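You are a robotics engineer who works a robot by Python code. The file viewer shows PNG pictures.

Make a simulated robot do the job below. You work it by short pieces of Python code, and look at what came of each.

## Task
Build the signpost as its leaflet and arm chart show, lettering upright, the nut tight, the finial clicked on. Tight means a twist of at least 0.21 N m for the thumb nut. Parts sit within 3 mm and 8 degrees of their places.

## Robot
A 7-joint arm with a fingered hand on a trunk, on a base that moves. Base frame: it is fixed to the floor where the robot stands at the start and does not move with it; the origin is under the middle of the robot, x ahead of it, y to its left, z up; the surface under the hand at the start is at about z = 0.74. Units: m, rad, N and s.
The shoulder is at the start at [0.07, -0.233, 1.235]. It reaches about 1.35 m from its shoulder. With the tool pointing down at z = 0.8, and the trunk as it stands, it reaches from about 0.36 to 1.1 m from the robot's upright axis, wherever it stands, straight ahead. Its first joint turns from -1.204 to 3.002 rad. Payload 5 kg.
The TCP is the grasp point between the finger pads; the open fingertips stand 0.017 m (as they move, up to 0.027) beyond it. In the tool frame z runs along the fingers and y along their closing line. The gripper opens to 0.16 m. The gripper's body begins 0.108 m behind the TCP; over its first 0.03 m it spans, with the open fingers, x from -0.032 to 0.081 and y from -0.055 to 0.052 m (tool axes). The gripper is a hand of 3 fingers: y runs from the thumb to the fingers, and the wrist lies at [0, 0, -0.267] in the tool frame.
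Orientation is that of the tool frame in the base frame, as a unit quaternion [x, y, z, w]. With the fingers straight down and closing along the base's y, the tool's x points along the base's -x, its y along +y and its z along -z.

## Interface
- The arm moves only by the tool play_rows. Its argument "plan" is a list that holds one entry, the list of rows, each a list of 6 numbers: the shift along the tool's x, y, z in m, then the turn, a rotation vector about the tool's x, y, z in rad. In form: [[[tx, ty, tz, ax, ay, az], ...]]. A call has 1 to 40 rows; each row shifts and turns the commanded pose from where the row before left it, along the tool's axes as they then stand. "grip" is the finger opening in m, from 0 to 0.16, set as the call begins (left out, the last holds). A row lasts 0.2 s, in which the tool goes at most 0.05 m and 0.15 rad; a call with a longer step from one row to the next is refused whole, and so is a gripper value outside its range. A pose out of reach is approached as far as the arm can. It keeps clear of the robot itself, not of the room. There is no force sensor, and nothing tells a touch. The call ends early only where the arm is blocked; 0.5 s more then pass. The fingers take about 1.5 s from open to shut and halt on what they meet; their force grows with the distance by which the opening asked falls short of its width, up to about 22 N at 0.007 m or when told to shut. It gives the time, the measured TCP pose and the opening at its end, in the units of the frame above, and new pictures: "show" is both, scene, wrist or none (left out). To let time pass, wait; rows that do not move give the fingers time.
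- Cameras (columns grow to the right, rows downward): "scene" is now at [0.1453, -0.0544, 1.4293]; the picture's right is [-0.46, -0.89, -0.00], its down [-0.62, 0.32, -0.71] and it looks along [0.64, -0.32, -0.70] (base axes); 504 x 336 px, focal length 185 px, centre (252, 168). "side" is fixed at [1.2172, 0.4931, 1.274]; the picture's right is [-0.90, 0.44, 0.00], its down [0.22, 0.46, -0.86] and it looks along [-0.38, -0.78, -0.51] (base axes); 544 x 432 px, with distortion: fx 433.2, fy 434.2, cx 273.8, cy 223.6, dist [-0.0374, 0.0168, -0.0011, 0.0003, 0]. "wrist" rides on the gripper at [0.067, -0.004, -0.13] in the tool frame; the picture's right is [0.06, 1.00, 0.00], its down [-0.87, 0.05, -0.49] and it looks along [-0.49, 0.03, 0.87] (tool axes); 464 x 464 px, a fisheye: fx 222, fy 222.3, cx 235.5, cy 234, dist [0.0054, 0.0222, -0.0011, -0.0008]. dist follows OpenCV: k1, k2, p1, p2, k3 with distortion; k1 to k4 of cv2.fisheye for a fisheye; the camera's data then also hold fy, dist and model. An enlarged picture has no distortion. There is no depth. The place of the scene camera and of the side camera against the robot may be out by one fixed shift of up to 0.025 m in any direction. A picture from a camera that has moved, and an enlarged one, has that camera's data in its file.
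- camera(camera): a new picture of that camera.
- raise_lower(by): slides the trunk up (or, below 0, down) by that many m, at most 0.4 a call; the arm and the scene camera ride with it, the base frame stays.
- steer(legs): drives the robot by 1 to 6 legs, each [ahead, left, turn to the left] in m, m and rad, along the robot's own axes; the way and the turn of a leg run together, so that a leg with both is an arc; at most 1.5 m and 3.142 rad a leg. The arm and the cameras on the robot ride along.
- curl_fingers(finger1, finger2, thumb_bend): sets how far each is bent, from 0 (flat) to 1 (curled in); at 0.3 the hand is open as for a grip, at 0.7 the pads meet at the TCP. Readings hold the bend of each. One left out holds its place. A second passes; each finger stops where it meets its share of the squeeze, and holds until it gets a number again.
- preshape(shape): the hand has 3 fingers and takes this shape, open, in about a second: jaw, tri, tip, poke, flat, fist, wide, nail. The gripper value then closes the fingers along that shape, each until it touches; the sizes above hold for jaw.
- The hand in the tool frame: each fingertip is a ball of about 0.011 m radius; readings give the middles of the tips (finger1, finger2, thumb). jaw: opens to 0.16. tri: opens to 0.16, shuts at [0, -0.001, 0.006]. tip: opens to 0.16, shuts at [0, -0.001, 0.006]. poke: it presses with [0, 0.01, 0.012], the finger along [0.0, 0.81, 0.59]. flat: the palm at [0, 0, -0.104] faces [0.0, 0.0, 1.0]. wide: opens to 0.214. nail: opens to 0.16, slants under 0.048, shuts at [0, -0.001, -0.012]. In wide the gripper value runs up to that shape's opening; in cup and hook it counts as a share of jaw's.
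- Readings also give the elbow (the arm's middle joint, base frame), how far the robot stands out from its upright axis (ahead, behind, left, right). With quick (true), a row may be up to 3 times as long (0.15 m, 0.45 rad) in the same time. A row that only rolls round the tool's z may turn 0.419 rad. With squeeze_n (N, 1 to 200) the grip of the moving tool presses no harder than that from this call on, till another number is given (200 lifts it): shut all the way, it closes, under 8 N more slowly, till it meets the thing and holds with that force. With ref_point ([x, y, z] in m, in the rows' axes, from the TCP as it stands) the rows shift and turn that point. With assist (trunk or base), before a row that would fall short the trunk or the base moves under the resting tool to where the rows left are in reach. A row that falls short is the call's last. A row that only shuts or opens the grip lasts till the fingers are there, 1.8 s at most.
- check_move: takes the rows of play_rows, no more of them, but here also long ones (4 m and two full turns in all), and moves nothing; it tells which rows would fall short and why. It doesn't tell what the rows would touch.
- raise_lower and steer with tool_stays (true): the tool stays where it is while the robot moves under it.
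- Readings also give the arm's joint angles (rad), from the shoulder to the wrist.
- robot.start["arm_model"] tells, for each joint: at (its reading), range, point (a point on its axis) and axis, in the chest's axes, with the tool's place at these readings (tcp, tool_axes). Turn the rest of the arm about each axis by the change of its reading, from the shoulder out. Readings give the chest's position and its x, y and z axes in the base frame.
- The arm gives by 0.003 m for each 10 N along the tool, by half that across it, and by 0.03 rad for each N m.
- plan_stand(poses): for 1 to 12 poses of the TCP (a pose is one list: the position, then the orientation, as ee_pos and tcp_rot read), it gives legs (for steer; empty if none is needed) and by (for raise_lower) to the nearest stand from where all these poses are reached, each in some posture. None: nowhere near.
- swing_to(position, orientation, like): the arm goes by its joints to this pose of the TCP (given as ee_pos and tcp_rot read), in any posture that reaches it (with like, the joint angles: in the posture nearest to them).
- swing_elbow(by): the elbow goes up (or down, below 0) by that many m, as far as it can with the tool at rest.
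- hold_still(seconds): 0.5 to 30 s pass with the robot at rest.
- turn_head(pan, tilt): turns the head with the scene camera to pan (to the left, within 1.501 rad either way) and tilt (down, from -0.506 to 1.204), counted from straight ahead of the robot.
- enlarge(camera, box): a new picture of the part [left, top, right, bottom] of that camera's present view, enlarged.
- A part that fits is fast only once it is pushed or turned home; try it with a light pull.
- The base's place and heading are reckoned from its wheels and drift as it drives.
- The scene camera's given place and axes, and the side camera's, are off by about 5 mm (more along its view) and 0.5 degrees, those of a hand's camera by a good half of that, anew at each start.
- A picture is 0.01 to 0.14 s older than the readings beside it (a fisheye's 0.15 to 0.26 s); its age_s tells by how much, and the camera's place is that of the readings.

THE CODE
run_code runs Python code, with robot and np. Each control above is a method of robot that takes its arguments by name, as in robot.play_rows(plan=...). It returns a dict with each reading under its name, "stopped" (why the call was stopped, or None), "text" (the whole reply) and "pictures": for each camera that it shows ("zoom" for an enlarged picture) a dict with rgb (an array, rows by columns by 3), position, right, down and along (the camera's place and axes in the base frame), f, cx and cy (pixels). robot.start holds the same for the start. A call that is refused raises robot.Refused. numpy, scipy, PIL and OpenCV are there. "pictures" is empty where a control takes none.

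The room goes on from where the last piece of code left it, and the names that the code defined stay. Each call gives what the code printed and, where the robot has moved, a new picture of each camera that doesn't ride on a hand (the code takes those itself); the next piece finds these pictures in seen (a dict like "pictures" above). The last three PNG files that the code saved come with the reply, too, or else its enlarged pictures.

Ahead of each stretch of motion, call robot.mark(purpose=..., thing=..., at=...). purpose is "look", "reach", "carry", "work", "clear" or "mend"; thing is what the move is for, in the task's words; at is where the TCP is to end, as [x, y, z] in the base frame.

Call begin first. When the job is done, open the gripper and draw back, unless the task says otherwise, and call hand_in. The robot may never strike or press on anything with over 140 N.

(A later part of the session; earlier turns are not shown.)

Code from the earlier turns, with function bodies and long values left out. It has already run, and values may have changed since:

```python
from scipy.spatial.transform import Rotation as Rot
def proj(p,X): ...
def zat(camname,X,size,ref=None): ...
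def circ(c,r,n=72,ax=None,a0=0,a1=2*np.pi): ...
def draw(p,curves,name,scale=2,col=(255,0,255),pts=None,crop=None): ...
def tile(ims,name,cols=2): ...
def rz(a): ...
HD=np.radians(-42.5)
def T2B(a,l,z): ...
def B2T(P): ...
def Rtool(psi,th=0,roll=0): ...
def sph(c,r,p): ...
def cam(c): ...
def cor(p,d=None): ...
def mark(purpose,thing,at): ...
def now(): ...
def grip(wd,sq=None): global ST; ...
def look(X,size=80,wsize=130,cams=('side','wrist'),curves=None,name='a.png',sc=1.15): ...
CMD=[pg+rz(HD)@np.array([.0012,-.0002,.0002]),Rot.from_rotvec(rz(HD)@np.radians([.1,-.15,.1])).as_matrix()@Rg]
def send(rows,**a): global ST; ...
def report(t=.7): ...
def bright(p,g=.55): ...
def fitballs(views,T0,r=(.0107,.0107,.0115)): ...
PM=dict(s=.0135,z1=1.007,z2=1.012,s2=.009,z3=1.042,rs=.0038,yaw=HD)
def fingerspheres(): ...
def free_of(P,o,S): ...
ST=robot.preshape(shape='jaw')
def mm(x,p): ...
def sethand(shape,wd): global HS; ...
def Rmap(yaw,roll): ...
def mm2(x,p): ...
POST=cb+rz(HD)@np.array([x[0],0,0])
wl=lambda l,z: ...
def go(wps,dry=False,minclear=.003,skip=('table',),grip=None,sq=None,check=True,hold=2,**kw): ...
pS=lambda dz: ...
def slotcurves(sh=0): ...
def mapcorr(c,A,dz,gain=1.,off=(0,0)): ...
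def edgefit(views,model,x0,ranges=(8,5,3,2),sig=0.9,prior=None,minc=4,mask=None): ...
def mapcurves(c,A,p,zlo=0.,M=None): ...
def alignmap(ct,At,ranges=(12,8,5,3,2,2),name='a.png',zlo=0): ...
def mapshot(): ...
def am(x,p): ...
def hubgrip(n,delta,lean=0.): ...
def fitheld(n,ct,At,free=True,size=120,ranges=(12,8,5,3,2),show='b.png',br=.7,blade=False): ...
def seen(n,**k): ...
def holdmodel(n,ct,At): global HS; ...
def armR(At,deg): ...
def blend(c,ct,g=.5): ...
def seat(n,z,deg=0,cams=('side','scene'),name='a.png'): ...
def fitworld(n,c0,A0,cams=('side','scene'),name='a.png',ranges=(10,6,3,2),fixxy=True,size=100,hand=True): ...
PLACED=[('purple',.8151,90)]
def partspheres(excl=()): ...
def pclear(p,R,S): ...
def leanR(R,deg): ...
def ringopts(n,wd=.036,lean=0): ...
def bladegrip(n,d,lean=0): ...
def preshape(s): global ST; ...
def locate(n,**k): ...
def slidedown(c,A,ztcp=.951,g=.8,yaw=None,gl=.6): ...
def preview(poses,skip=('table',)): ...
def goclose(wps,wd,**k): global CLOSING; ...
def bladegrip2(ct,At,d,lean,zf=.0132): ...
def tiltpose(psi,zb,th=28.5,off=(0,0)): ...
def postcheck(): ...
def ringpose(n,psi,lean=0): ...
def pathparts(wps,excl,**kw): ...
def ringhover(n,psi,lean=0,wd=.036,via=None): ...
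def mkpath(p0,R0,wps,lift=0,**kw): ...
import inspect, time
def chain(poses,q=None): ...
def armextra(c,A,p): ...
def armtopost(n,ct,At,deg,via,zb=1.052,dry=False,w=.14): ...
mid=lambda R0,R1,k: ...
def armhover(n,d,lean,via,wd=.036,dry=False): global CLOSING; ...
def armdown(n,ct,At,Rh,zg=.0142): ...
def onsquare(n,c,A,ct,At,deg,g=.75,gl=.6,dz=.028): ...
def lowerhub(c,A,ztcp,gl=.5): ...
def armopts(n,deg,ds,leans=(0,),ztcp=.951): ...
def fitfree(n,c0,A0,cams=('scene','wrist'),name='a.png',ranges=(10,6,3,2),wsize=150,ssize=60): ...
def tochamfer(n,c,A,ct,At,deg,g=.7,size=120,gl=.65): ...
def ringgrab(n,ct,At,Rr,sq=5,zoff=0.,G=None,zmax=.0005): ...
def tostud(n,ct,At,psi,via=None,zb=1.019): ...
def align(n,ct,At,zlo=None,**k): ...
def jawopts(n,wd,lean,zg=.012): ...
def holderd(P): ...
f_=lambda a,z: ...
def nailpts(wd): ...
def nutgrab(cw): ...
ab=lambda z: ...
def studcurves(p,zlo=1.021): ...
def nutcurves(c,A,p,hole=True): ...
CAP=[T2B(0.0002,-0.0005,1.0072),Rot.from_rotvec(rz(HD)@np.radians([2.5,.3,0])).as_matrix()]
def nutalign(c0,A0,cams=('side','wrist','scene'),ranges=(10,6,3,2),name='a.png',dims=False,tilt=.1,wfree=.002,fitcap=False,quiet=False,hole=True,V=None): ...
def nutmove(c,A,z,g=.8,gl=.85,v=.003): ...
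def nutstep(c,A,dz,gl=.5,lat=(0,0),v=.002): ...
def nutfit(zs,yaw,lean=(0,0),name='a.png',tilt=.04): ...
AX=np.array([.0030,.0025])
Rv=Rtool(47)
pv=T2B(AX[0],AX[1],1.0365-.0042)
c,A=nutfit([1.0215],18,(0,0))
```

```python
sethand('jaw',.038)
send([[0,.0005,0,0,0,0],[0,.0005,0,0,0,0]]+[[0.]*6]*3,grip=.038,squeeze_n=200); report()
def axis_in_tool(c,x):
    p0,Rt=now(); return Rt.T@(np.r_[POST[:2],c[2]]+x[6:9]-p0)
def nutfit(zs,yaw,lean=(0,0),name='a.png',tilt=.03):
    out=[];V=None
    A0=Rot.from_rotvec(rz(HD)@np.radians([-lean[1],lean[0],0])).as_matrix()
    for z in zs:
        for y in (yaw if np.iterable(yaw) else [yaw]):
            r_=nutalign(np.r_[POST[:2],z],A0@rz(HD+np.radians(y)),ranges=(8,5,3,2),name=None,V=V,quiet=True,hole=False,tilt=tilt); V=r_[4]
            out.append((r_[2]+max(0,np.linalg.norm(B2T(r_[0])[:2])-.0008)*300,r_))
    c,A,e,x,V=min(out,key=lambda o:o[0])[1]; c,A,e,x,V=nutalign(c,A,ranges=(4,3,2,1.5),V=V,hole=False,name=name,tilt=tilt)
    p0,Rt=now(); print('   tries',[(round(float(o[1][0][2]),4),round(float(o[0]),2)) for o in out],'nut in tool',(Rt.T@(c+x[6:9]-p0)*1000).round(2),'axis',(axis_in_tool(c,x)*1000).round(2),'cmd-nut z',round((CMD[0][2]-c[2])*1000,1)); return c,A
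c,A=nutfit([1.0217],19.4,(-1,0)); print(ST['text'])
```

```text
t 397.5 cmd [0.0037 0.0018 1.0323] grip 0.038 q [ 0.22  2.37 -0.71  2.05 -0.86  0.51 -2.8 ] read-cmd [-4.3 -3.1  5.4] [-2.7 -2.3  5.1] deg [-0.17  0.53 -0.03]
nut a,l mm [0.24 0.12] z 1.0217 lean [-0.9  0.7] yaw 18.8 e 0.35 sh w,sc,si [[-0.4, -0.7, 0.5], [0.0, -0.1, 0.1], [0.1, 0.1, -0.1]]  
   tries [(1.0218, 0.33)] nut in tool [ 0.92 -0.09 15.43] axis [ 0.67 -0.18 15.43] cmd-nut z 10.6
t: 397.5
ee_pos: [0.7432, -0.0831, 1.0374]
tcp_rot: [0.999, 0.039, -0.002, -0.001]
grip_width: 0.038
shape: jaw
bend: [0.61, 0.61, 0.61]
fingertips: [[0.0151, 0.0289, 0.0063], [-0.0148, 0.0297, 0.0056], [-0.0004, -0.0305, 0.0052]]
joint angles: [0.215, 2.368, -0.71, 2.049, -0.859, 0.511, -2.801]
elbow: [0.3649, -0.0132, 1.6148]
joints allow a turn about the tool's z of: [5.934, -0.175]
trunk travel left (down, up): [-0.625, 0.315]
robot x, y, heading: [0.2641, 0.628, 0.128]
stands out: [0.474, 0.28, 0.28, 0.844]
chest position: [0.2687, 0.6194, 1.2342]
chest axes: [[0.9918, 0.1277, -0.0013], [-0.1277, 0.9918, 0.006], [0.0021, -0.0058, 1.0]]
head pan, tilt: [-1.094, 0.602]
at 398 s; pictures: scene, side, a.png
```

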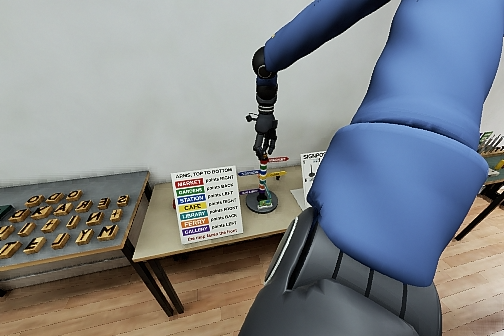

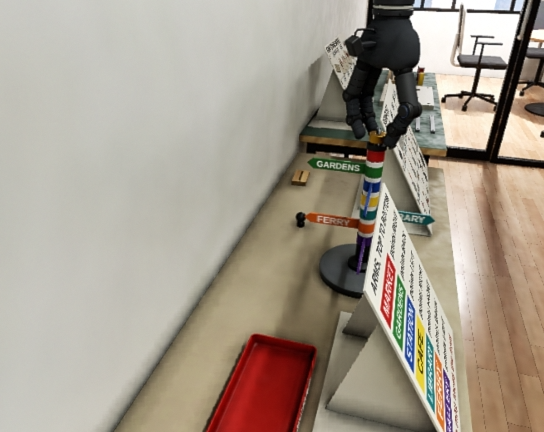

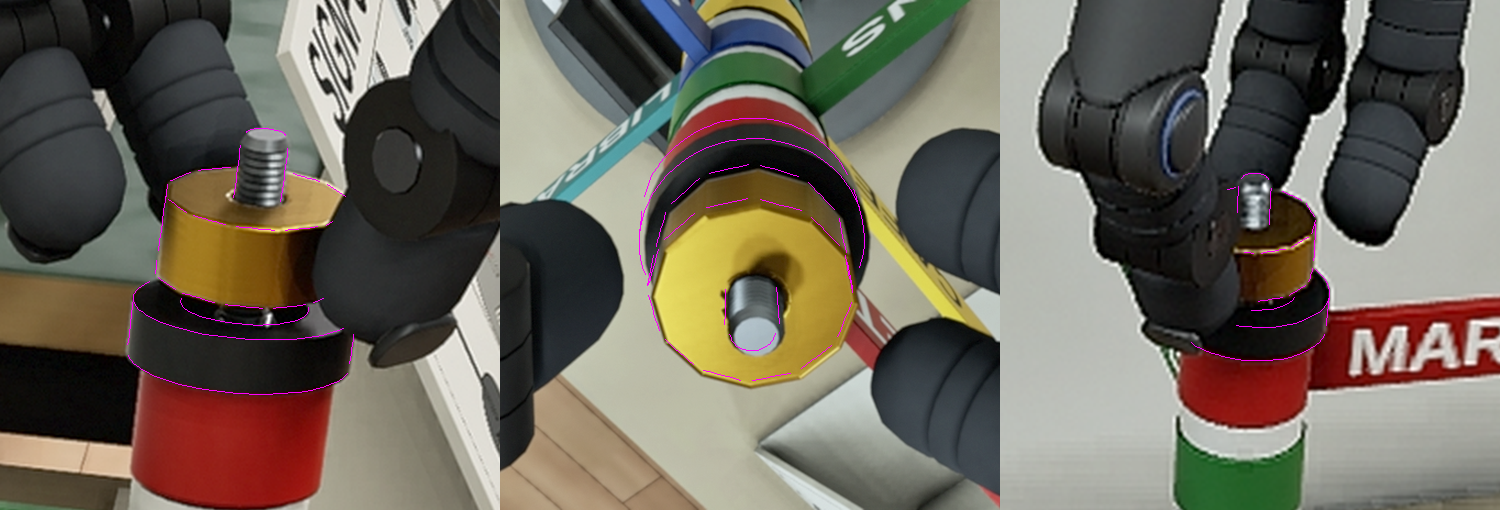

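```python
mark('work','thumb nut',CMD[0]-[0,0,.003])
an=[.2]+[.4]*13+[.2]
rows=[[0.]*6]+[[0,0,.0028/len(an),0,0,a] for a in an]
try:
    send(rows,grip=0.,squeeze_n=10)
except robot.Refused as ex:
    print('refused',ex); raise
report()
def nutfit(zs,yaw,lean=(0,0),name='a.png',tilt=.03):
    out=[];V=None
    A0=Rot.from_rotvec(rz(HD)@np.radians([-lean[1],lean[0],0])).as_matrix()
    for z in zs:
        for y in (yaw if np.iterable(yaw) else [yaw]):
            r_=nutalign(np.r_[POST[:2],z],A0@rz(HD+np.radians(y)),ranges=(14,9,5,3,2),name=None,V=V,quiet=True,hole=False,tilt=tilt); V=r_[4]
            out.append((r_[2]+max(0,np.linalg.norm(B2T(r_[0])[:2])-.0008)*300,r_))
    c,A,e,x,V=min(out,key=lambda o:o[0])[1]; c,A,e,x,V=nutalign(c,A,ranges=(14,9,5,3,2,1.5),V=V,hole=False,name=name,tilt=tilt)
    p0,Rt=now(); print('   tries',[(round(float(o[1][0][2]),4),round(float(o[0]),2)) for o in out],'nut in tool',(Rt.T@(c+x[6:9]-p0)*1000).round(2),'axis',(axis_in_tool(c,x)*1000).round(2),'cmd-nut z',round((CMD[0][2]-c[2])*1000,1)); return c,A
c,A=nutfit([1.0175,1.0195,1.021],[19-np.degrees(5.6)%30,4-np.degrees(5.6)%30]); print(ST['fingertips'])
```

```text
t 402.3 cmd [0.0037 0.0018 1.0295] grip 0.0211 q [ 0.48  2.15 -0.66  2.02 -1.25  0.41  2.71] read-cmd [-3.  -2.4  6.1] [-0.9 -1.2  5.9] deg [-0.07  0.6  -0.2 ]
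nut a,l mm [-0.43  0.41] z 1.0209 lean [1.2 0.3] yaw -27.9 e 0.33 sh w,sc,si [[0.8, -0.4, 1.7], [-0.0, -0.3, 0.1], [0.0, 0.1, -0.2]]  
   tries [(1.0209, 0.36), (1.0209, 0.33), (1.0209, 0.35), (1.0209, 0.36), (1.0202, 0.34), (1.0203, 0.35)] nut in tool [ 0.57 -0.26 13.03] axis [ 0.19  0.19 13.02] cmd-nut z 8.6
[[0.0149, 0.0165, 0.0056], [-0.0159, 0.0177, 0.006], [-0.0005, -0.0247, 0.0051]]
at 402 s; pictures: scene, side, a.png
```

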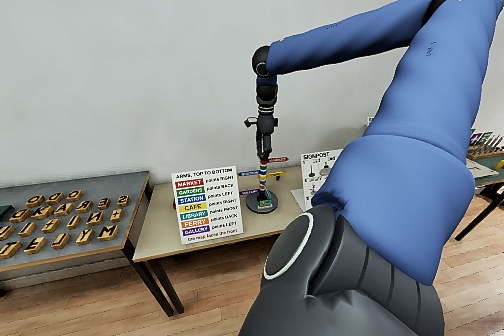

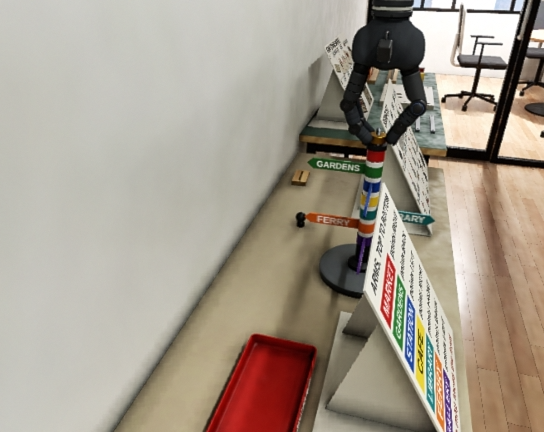

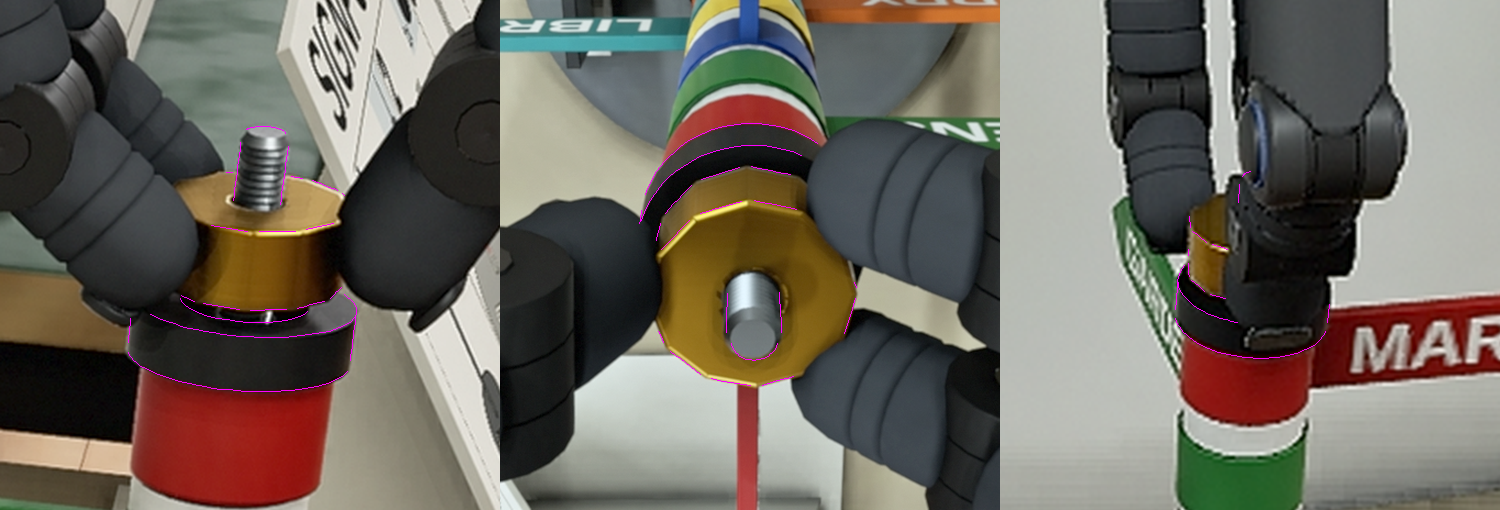

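```python
def back(tot=5.6,dz=0.,wd=.037):
    k=int(np.ceil((tot-.4)/.41)); an=[.2]+[(tot-.4)/k]*k+[.2]
    send([[0.]*6]+[[0,0,dz/len(an),0,0,-a] for a in an],grip=wd)
def fwd(tot=5.6,dz=.0012,sq=10,st=.41):
    k=int(np.ceil((tot-.4)/st)); an=[.2]+[(tot-.4)/k]*k+[.2]
    send([[0.]*6]+[[0,0,dz/len(an),0,0,a] for a in an],grip=0.,squeeze_n=sq); report()
yaw=np.degrees(np.arctan2(A[1,0],A[0,0])-HD)
back(dz=-.001); report(.3)
c,A=nutfit([1.0207],[yaw],name='b.png'); yaw=np.degrees(np.arctan2(A[1,0],A[0,0])-HD)
```

```text
t 407.0 cmd [0.0037 0.0018 1.0305] grip 0.0375 q [ 0.05  2.51 -0.79  2.06 -0.57  0.55 -2.73] read-cmd [-4.2 -5.4  4.1] [-1.5 -4.3  3. ] deg [-0.1   0.5   0.22]
nut a,l mm [0.26 0.55] z 1.0207 lean [-3.1 -0.1] yaw -26.5 e 0.31 sh w,sc,si [[-0.5, -2.4, -0.0], [0.1, -0.1, 0.3], [0.1, 0.1, -0.1]]  
   tries [(1.0207, 0.33)] nut in tool [ 1.55 -0.97 13.92] axis [ 0.97 -0.79 13.93] cmd-nut z 9.8
at 407 s; pictures: scene, side, b.png
```

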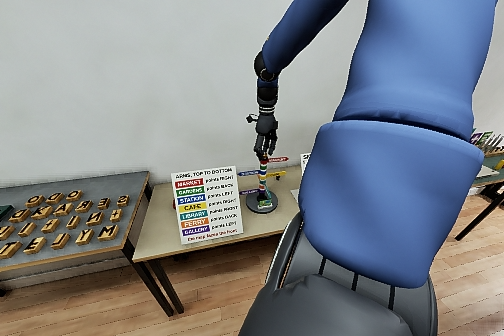

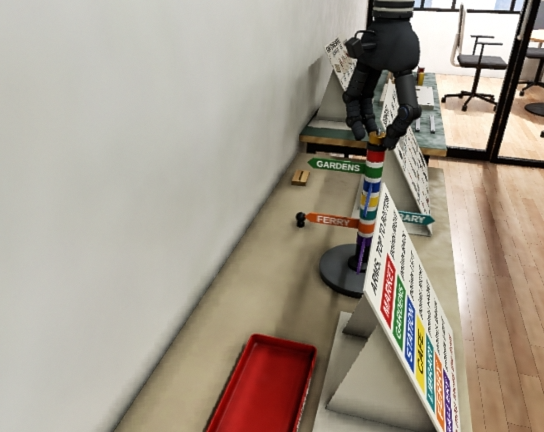

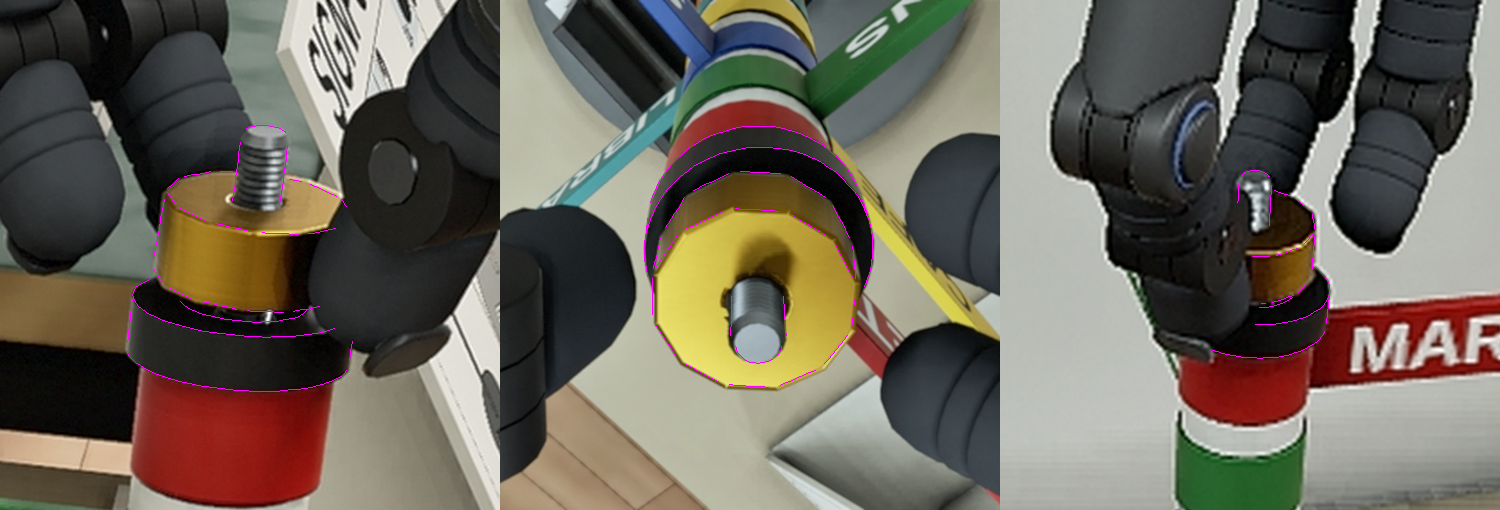

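```python
fwd()
c,A=nutfit([1.0185,1.0196],[yaw-np.degrees(5.6)%30+3,yaw-np.degrees(5.6)%30-12]); yaw=np.degrees(np.arctan2(A[1,0],A[0,0])-HD); print(ST['fingertips'])
```

```text
t 411.9 cmd [0.0037 0.0018 1.0293] grip 0.0196 q [ 0.48  2.14 -0.66  2.02 -1.25  0.4   2.71] read-cmd [-1.9 -4.2  3.7] [-1.3 -2.6  3.2] deg [-0.25  0.43 -0.19]
nut a,l mm [0.23 0.05] z 1.0196 lean [-0.2  0.3] yaw -72.0 e 0.4 sh w,sc,si [[0.6, -0.9, 1.5], [-0.1, -0.1, -0.1], [-0.2, 0.1, -0.2]]  
   tries [(1.0196, 0.39), (1.0197, 0.38), (1.0196, 0.39), (1.0195, 0.41)] nut in tool [ 1.51 -1.02 11.87] axis [ 1.44 -1.24 11.87] cmd-nut z 9.7
[[0.0152, 0.0155, 0.0064], [-0.0148, 0.0147, 0.0064], [-0.0005, -0.0264, 0.0043]]
at 412 s; pictures: scene, side, a.png
```

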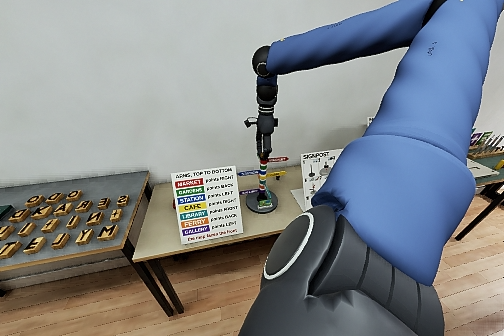

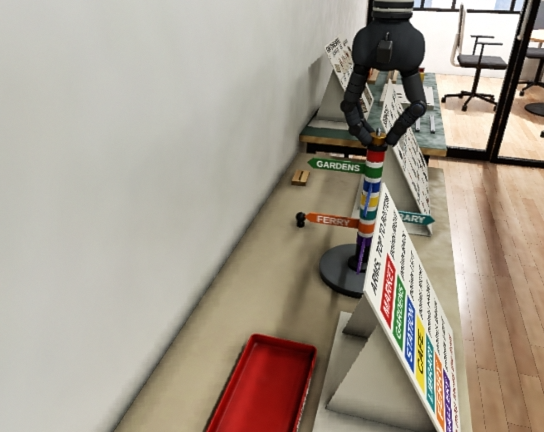

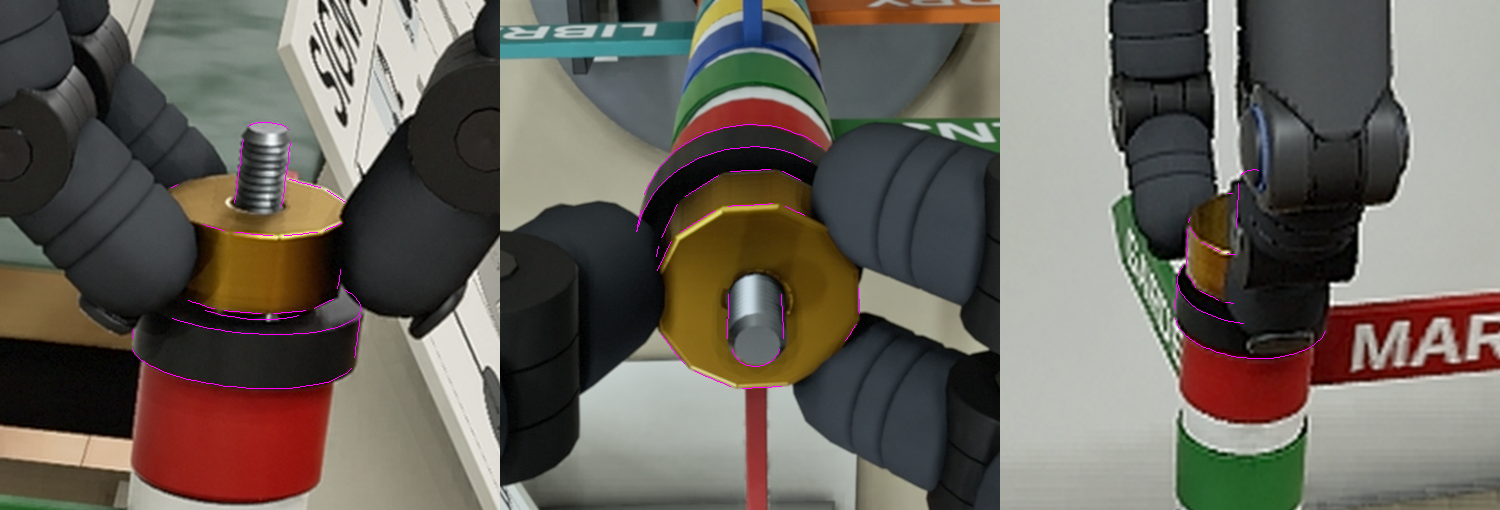

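```python
for k in range(2):
    z0=c[2]
    back(dz=-.0009); fwd(dz=.0011)
    y_=yaw-np.degrees(5.6)%30
    c,A=nutfit([z0-.0011,z0-.0003],[y_+4,y_-11],name='ab'[k]+'.png'); yaw=np.degrees(np.arctan2(A[1,0],A[0,0])-HD); print('sank',round((z0-c[2])*1000,2),'lag',round((yaw-y_+15)%30-15,1),ST['fingertips'])
    if z0-c[2]<.0006: break
```

```text
t 421.6 cmd [0.0037 0.0018 1.0291] grip 0.0185 q [ 0.48  2.14 -0.65  2.02 -1.25  0.4   2.71] read-cmd [-2.2 -3.1  4.9] [-1.5 -2.   5.1] deg [-0.14  0.33 -0.1 ]
nut a,l mm [-0.1  -2.86] z 1.0171 lean [0.1 0.2] yaw -112.9 e 0.43 sh w,sc,si [[0.5, 1.8, 3.2], [-0.0, -0.7, 0.2], [0.1, -0.1, 0.1]]  
   tries [(1.0172, 1.0), (1.0174, 0.67), (1.0171, 1.13), (1.0171, 1.09)] nut in tool [ 0.11 -1.08 13.68] axis [ 2.97 -1.18 13.67] cmd-nut z 12.0
sank 2.52 lag 10.0 [[0.0148, 0.0125, 0.0054], [-0.015, 0.0147, 0.0065], [-0.0004, -0.0242, 0.0036]]
t 431.3 cmd [0.0037 0.0018 1.0289] grip 0.0216 q [ 0.49  2.13 -0.66  2.02 -1.27  0.4   2.7 ] read-cmd [-2.1 -2.9  5.4] [-0.8 -0.8  5.6] deg [ 0.22  0.76 -0.06]
nut a,l mm [-0.12  0.12] z 1.0184 lean [-0.3  4.7] yaw 213.6 e 0.45 sh w,sc,si [[0.2, 3.3, 8.1], [-0.2, -0.8, 0.1], [-0.3, -0.1, 0.2]]  
   tries [(1.0179, 0.5), (1.0178, 0.49), (1.0179, 0.51), (1.0179, 0.46)] nut in tool [ 4.4  -1.76  7.78] axis [ 4.29 -1.64  7.78] cmd-nut z 10.5
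sank -1.32 lag -12.6 [[0.0149, 0.0129, 0.0053], [-0.0145, 0.0165, 0.0066], [-0.0002, -0.0265, 0.0046]]
at 431 s; pictures: scene, side, a.png, b.png
```

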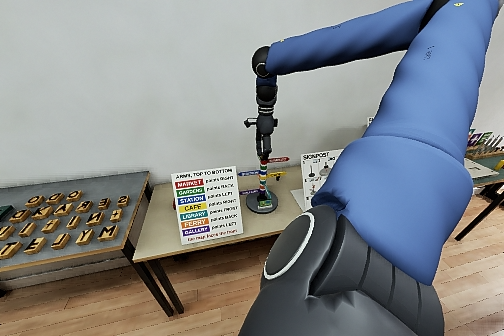

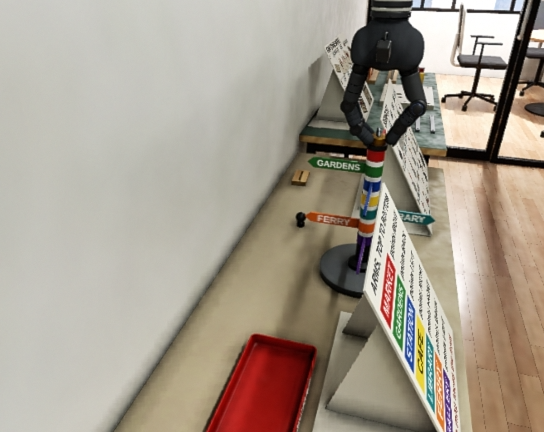

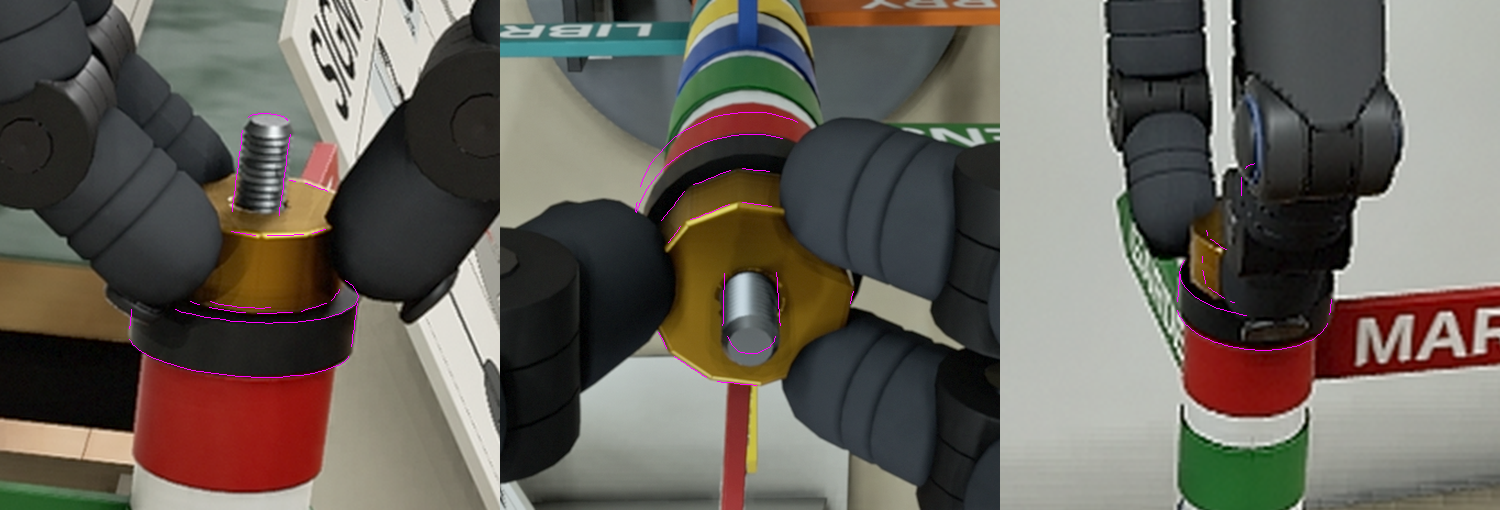

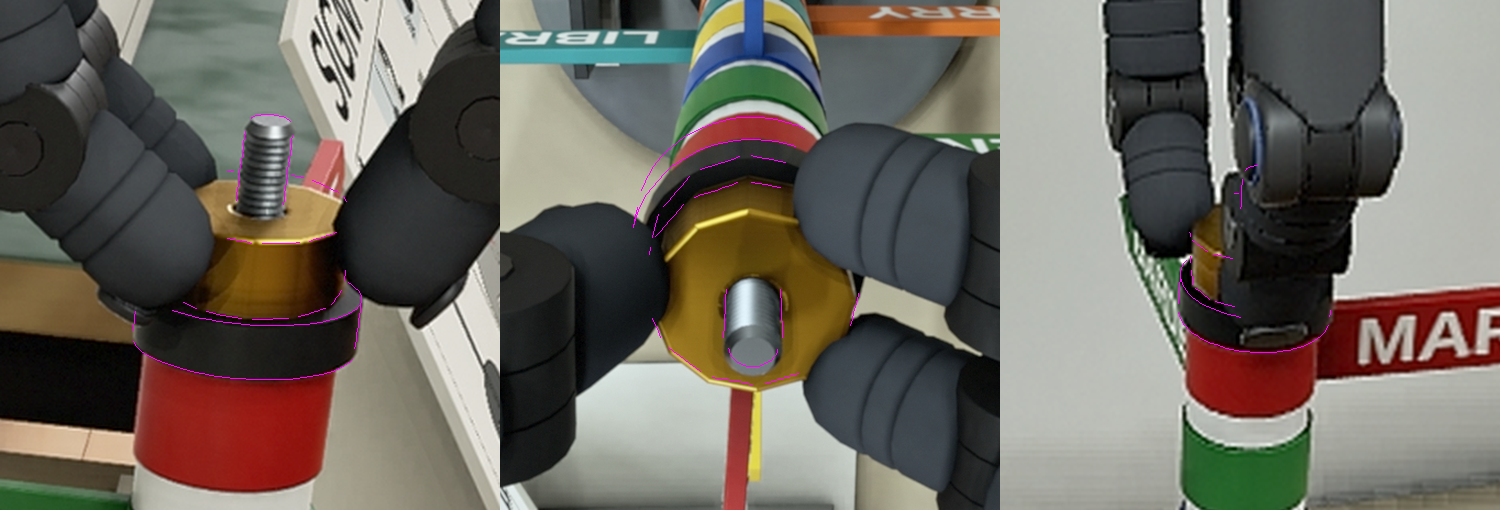

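```python
grip(.040); sethand('jaw',.04)
out=[]
for y in (0,10,20):
    r_=nutalign(np.r_[POST[:2],1.0173],rz(HD+np.radians(y)),ranges=(14,9,5,3,2),name=None,hole=False,tilt=.03,fitcap=False,wfree=.0015); out.append(r_)
c,A,e,x,V=min(out,key=lambda o:o[2]); c,A,e,x,V=nutalign(c,A,ranges=(14,9,5,3,2,1.5),V=V,hole=False,tilt=.03,fitcap=True,wfree=.0015)
print('cap lean',np.degrees(CAP[1][:,2]@rz(HD))[:2].round(1),'axis',axis_in_tool(c,x)*1000)
def armsurvey(name='b.png'):
    for nm,z,deg in PLACED: fitworld(nm,T2B(0,0,z),rz(PM['yaw']+np.radians(deg)),name='c.png',size=150,ranges=(14,9,5,3,2))
armsurvey()
L=look(T2B(0,0,.89),size=230,cams=('side',),name='b.png',sc=1.5)
```

```text
t 432.6 grip 0.0415 bend [0.6, 0.6, 0.59] tips [[14.7, 30.0, 5.8], [-14.7, 29.3, 5.7], [0.5, -33.1, 5.5]] tcp [ 0.002  -0.001   1.0343] None
nut a,l mm [-0.45 -0.22] z 1.0176 lean [-0.1  1.9] yaw 0.6 e 0.52 sh w,sc,si [[-0.1, 2.4, 4.1], [0.0, -0.3, 0.1], [0.1, -0.0, 0.1]]  
nut a,l mm [-0.27 -0.26] z 1.0176 lean [-0.4  2. ] yaw 6.5 e 0.54 sh w,sc,si [[-0.1, 2.9, 6.0], [0.0, -0.3, 0.1], [0.0, -0.0, 0.1]]  
nut a,l mm [-0.22 -0.21] z 1.0176 lean [-0.1  2.4] yaw 17.8 e 0.58 sh w,sc,si [[-0.1, 3.1, 6.6], [0.0, -0.3, 0.1], [-0.0, -0.0, 0.1]]  
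nut a,l mm [-0.33  0.24] z 1.018 lean [-0.3  2. ] yaw 1.2 e 0.51 sh w,sc,si [[-0.2, 1.3, 2.1], [-0.3, -0.7, -0.1], [0.1, 0.0, -0.1]]  [-0.0003  0.0001  1.0079]
cap lean [ 1.2 -2.3] axis [ 2.1338 -2.0931 14.2121]
purple at [-0.0007 -0.0001  0.8146] lean [ 0.5 -0.3] yaw 89.8 e 0.34
orange at [-0.0006 -0.0006  0.8435] lean [ 0.3 -0.3] yaw -0.6 e 0.48
teal at [-0.0003 -0.0008  0.8724] lean [-0.3  0.1] yaw 180.1 e 0.38
yellow at [ 0.0002 -0.      0.9013] lean [-1.2 -0.5] yaw -90.4 e 0.43
blue at [-0.0006 -0.0005  0.9307] lean [ 0.3 -0. ] yaw 89.3 e 0.37
green at [-0.0008 -0.0002  0.9593] lean [ 0.9 -1.2] yaw -1.4 e 0.45
red at [-0.0001 -0.0005  0.9879] lean [ 0.7 -1.2] yaw -91.4 e 0.45
at 433 s; pictures: scene, side, a.png, c.png, b.png
```

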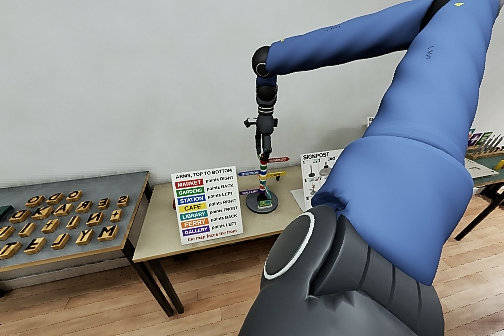

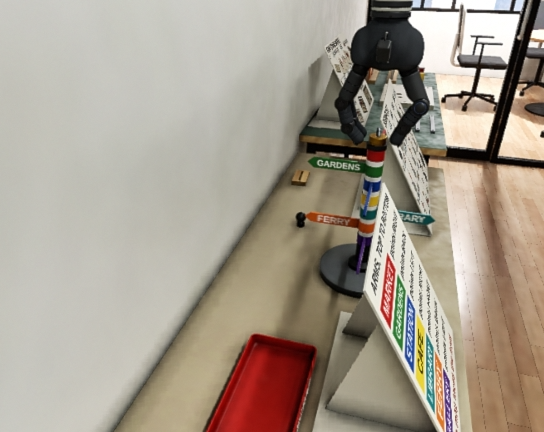

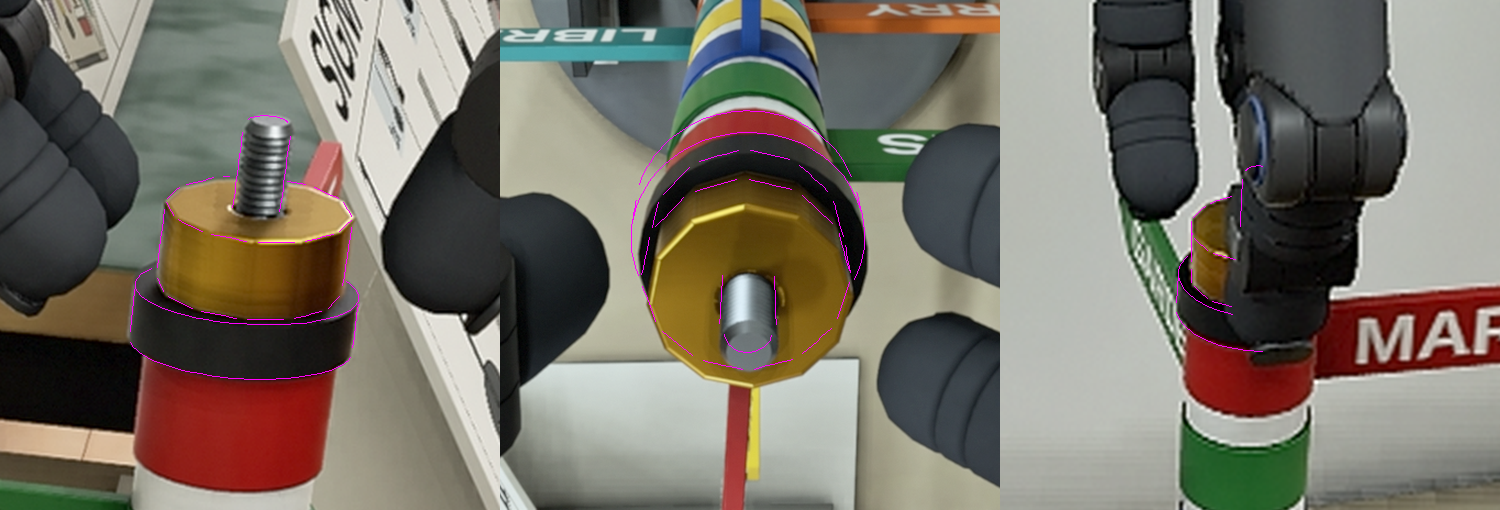

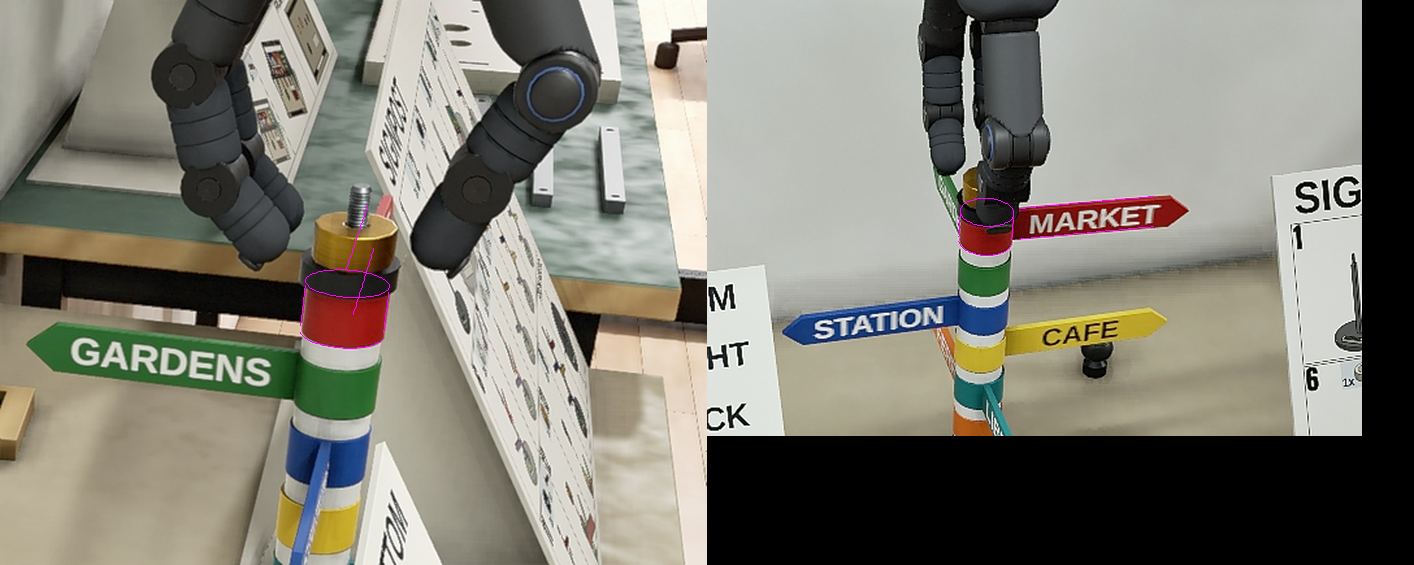

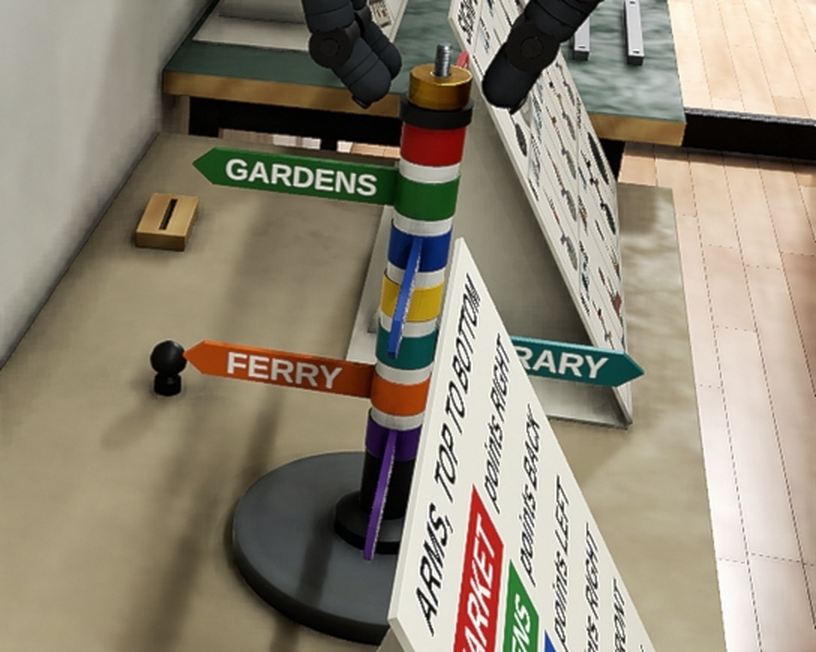

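```python
d=CMD[1].T@(rz(HD)@[-.001,.0006,.002]); an=[.2]+[.4]*13+[.2]
send([[*d,0,0,0]]+[[0,0,0,0,0,-a] for a in an]); report()
def nutwrist(ct0=(0,0,.0165),name='a.png',size=100):
    p0,Rt=now(); FS=fingerspheres(); p=bright(cor(zat('wrist',p0+Rt@[0,0,.006],size,cor(cam('wrist')))),.9); best=None
    def m(x,p):
        c=p0+Rt@x[:3]; A=rz(x[3]); cur,ok=nutcurves(c,A,p,False)
        return [q for i,q in enumerate(cur[:36]) if i%3==0]+[circ(c+[0,0,x[4]],PM['rt'],24)]
    for y in (0,10,20):
      for dx in (-.002,.002):
        x0=np.r_[np.array(ct0)+[dx,0,0],HD+np.radians(y),PM['z3']-1.017]
        x,e,E=edgefit([p],m,x0,ranges=(16,10,6,3,2),prior=lambda x:np.r_[(x[2]-ct0[2])/.002,(x[4]-x0[4])/.0007],mask=lambda P,p,x:free_of(P,p['position'],FS))
        if best is None or e<best[1]: best=(x,e)
    x,e=best
    if name: draw(p,m(x,p),name,1.2)
    psi=np.degrees(np.arctan2(Rt[1,0],Rt[0,0])-HD); yw=np.degrees(x[3]-HD)
    print('nut in tool',(x[:3]*1000).round(2),'yaw',round(yw%30,1),'rel',round((yw-psi)%30,1),'psi',round(psi,1),'h',round(x[4]*1000,1),'e',round(e,2)); return x,(yw-psi)%30
x,rel=nutwrist()
L=look(T2B(0,0,1.025),size=91,cams=('side',),name='b.png',sc=1.6)
```

```text
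t 436.5 cmd [0.0027 0.0024 1.0309] grip 0.0409 q [ 0.04  2.51 -0.79  2.06 -0.56  0.56 -2.72] read-cmd [-2.9 -1.8  6.6] [-0.1 -1.7  5.8] deg [-0.17  0.53  0.04]
nut in tool [-1.6   0.56 20.18] yaw 1.6 rel 14.6 psi 47.0 h 27.2 e 0.42
at 436 s; pictures: scene, side, a.png, b.png
```

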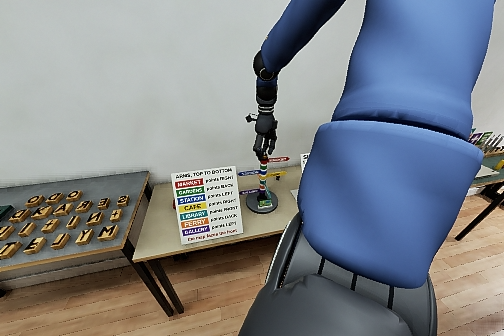

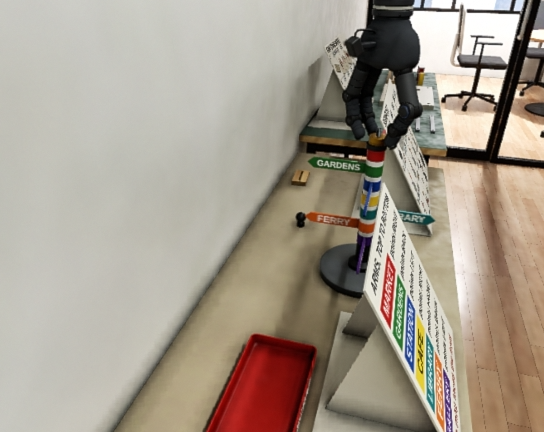

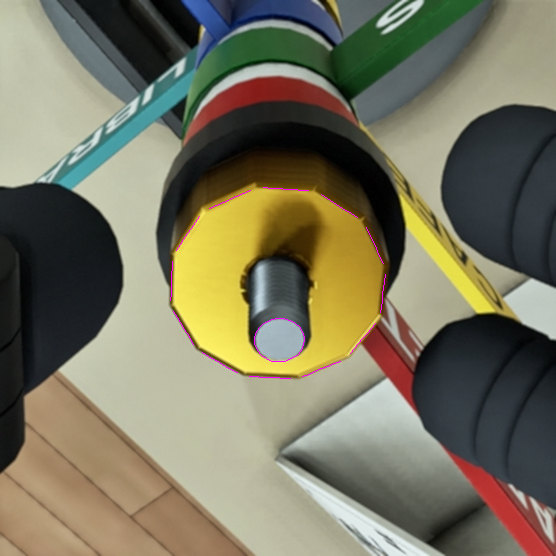

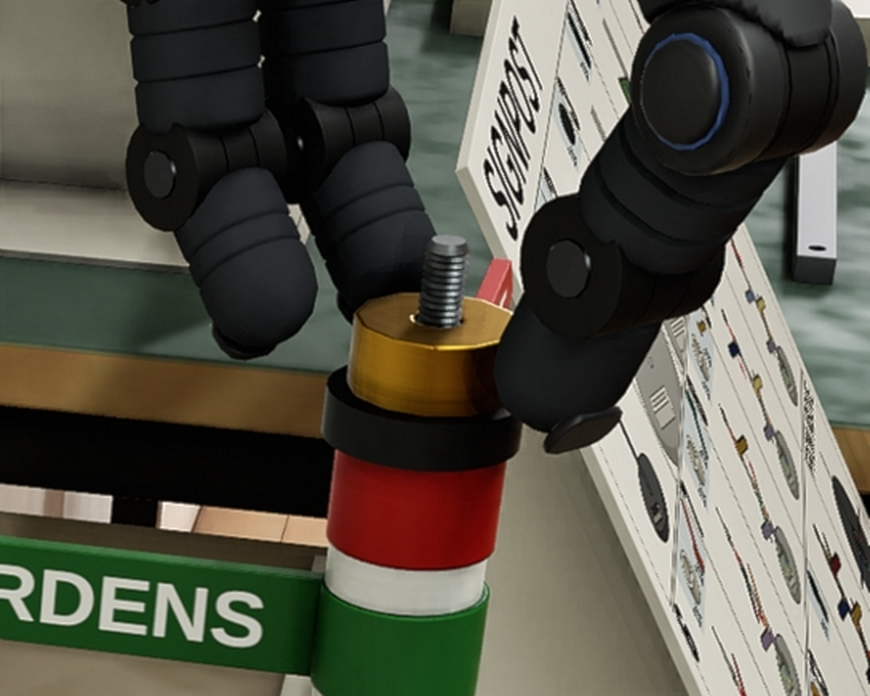

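```python
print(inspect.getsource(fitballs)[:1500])
p0,Rt=now(); T_=np.array(ST['fingertips']); print(T_)
T_[:,0]=[.015,-.015,0]; T_[:,2]=[.006,.006,.005]
ps_=bright(cor(zat('side',T2B(0,0,1.03),91,cor(cam('side')))),.55); sc_=bright(cor(zat('scene',T2B(0,0,1.03),84,cor(cam('scene')))),.55)
cur=lambda p,dz:[sph(p0+Rt@t+[0,0,dz],.011,p) for t in T_]
u,v=proj(sc_,T2B(0,0,1.03))[0]
tile([draw(ps_,cur(ps_,0),None,1.8),draw(sc_,cur(sc_,0),None,4,crop=(u*4-350,v*4-390,u*4+350,v*4+390))],'a.png',2); print(B2T(p0))
```

```text
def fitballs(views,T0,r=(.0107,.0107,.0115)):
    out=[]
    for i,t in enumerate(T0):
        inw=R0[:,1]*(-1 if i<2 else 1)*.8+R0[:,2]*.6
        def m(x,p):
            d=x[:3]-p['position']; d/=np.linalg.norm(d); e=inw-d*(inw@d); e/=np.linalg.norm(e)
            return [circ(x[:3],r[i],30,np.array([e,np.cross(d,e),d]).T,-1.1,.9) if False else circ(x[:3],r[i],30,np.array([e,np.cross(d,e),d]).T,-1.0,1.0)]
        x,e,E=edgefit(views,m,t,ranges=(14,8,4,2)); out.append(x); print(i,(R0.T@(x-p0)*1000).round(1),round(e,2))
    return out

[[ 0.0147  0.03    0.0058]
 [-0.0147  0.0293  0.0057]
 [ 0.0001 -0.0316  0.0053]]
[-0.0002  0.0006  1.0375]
at 436 s; pictures: a.png
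```

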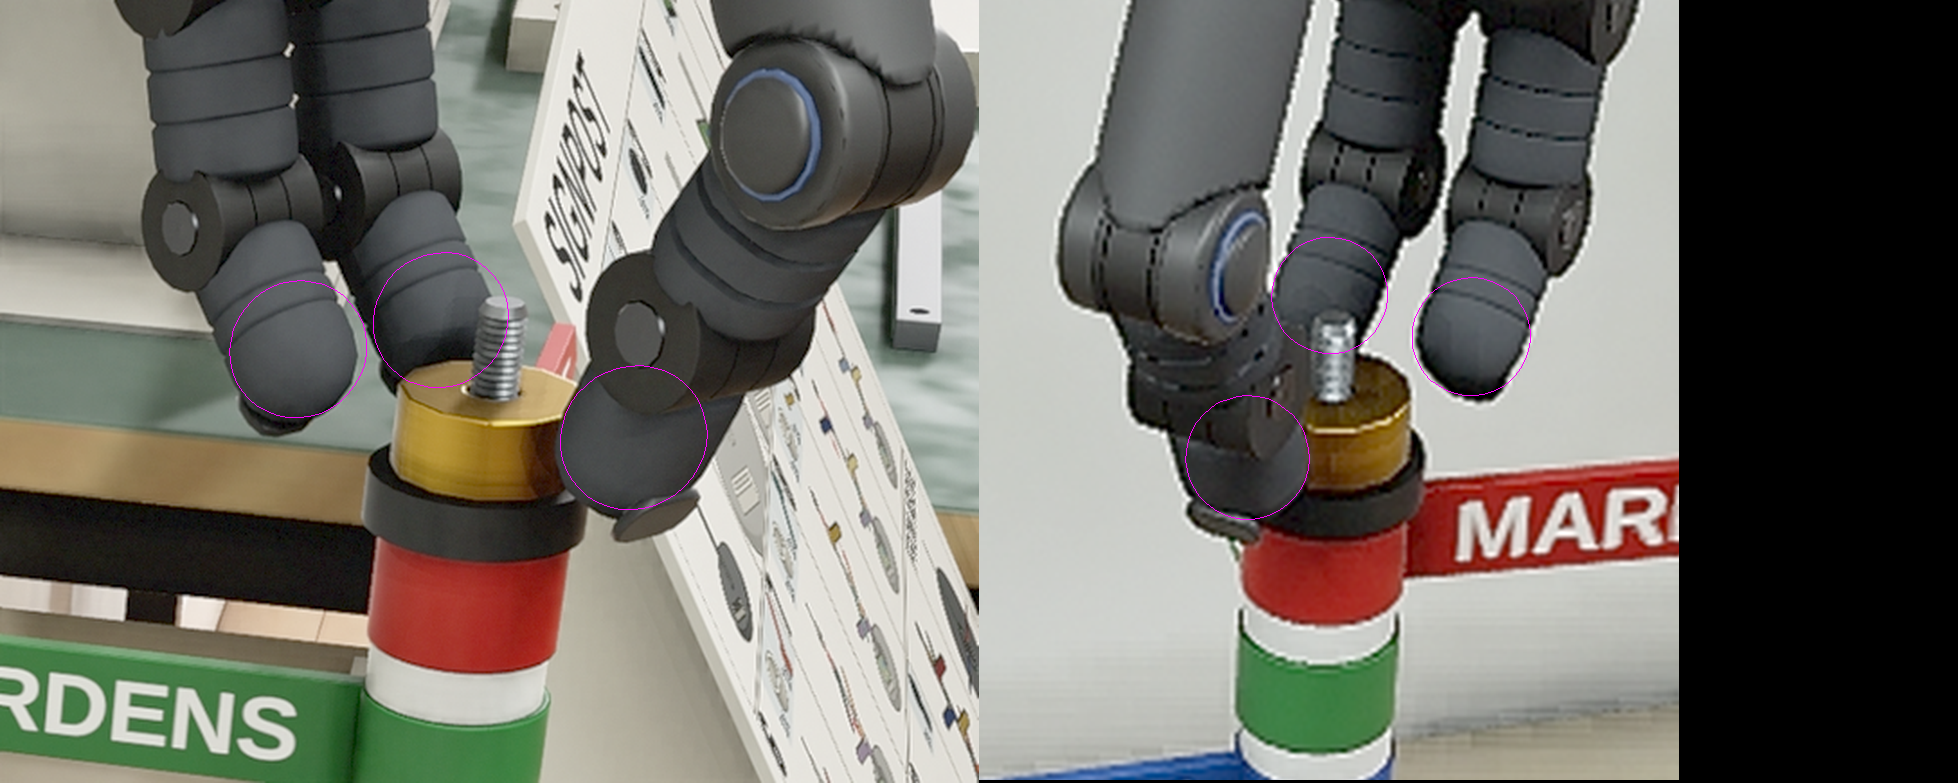

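```python
mark('work','thumb nut',CMD[0]-[0,0,.0017])
send([[-.0004,0,.001,0,0,0]])
fwd(tot=3.3,dz=.0007,sq=5)
x,rel=nutwrist((0,0,.017)); print(ST['fingertips'])
def sidenut(name='b.png'):
    out=[nutalign(np.r_[POST[:2],1.017],rz(HD+np.radians(y)),cams=('side','scene'),ranges=(6,4,2),name=None,hole=False,tilt=.01,quiet=True) for y in (0,10,20)]
    c,A,e,x,V=min(out,key=lambda o:o[2]); return nutalign(c,A,cams=('side','scene'),ranges=(3,2,1.5),V=V,hole=False,tilt=.01,name=name)
r_=sidenut()
def basecheck():
    for nm,z,deg in (PLACED[0],PLACED[2],PLACED[6]): fitworld(nm,T2B(0,0,z),rz(PM['yaw']+np.radians(deg)),name='c.png',size=150,ranges=(14,9,5,3,2))
basecheck()
```

```text
t 440.6 cmd [0.0025 0.0021 1.0292] grip 0.0222 q [ 0.41  2.2  -0.67  2.03 -1.15  0.43  0.43] read-cmd [-1.6 -2.4  4.7] [-0.8 -3.1  5.1] deg [ 0.11  0.12 -0.  ]
nut in tool [ 1.9   0.44 15.63] yaw 1.9 rel 24.0 psi 217.9 h 28.5 e 0.32
[[0.0151, 0.0188, 0.0068], [-0.0157, 0.0189, 0.0059], [0.0, -0.024, 0.0049]]
nut a,l mm [ 0.52 -1.1 ] z 1.0171 lean [ 0.3 -0.1] yaw 21.3 e 0.4 sh w,sc,si [[-0.0, -0.0, -0.0], [-0.0, -0.4, 0.1], [-0.1, 0.1, -0.4]]  
purple at [-0.0006 -0.0003  0.8146] lean [ 0.4 -0.4] yaw 89.7 e 0.34
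teal at [-0.0003 -0.0009  0.8723] lean [-0.4 -0. ] yaw 180.0 e 0.45
red at [ 0.0002 -0.001   0.9879] lean [-1.2 -0.3] yaw -92.9 e 0.44
at 441 s; pictures: scene, side, a.png, b.png, c.png
```

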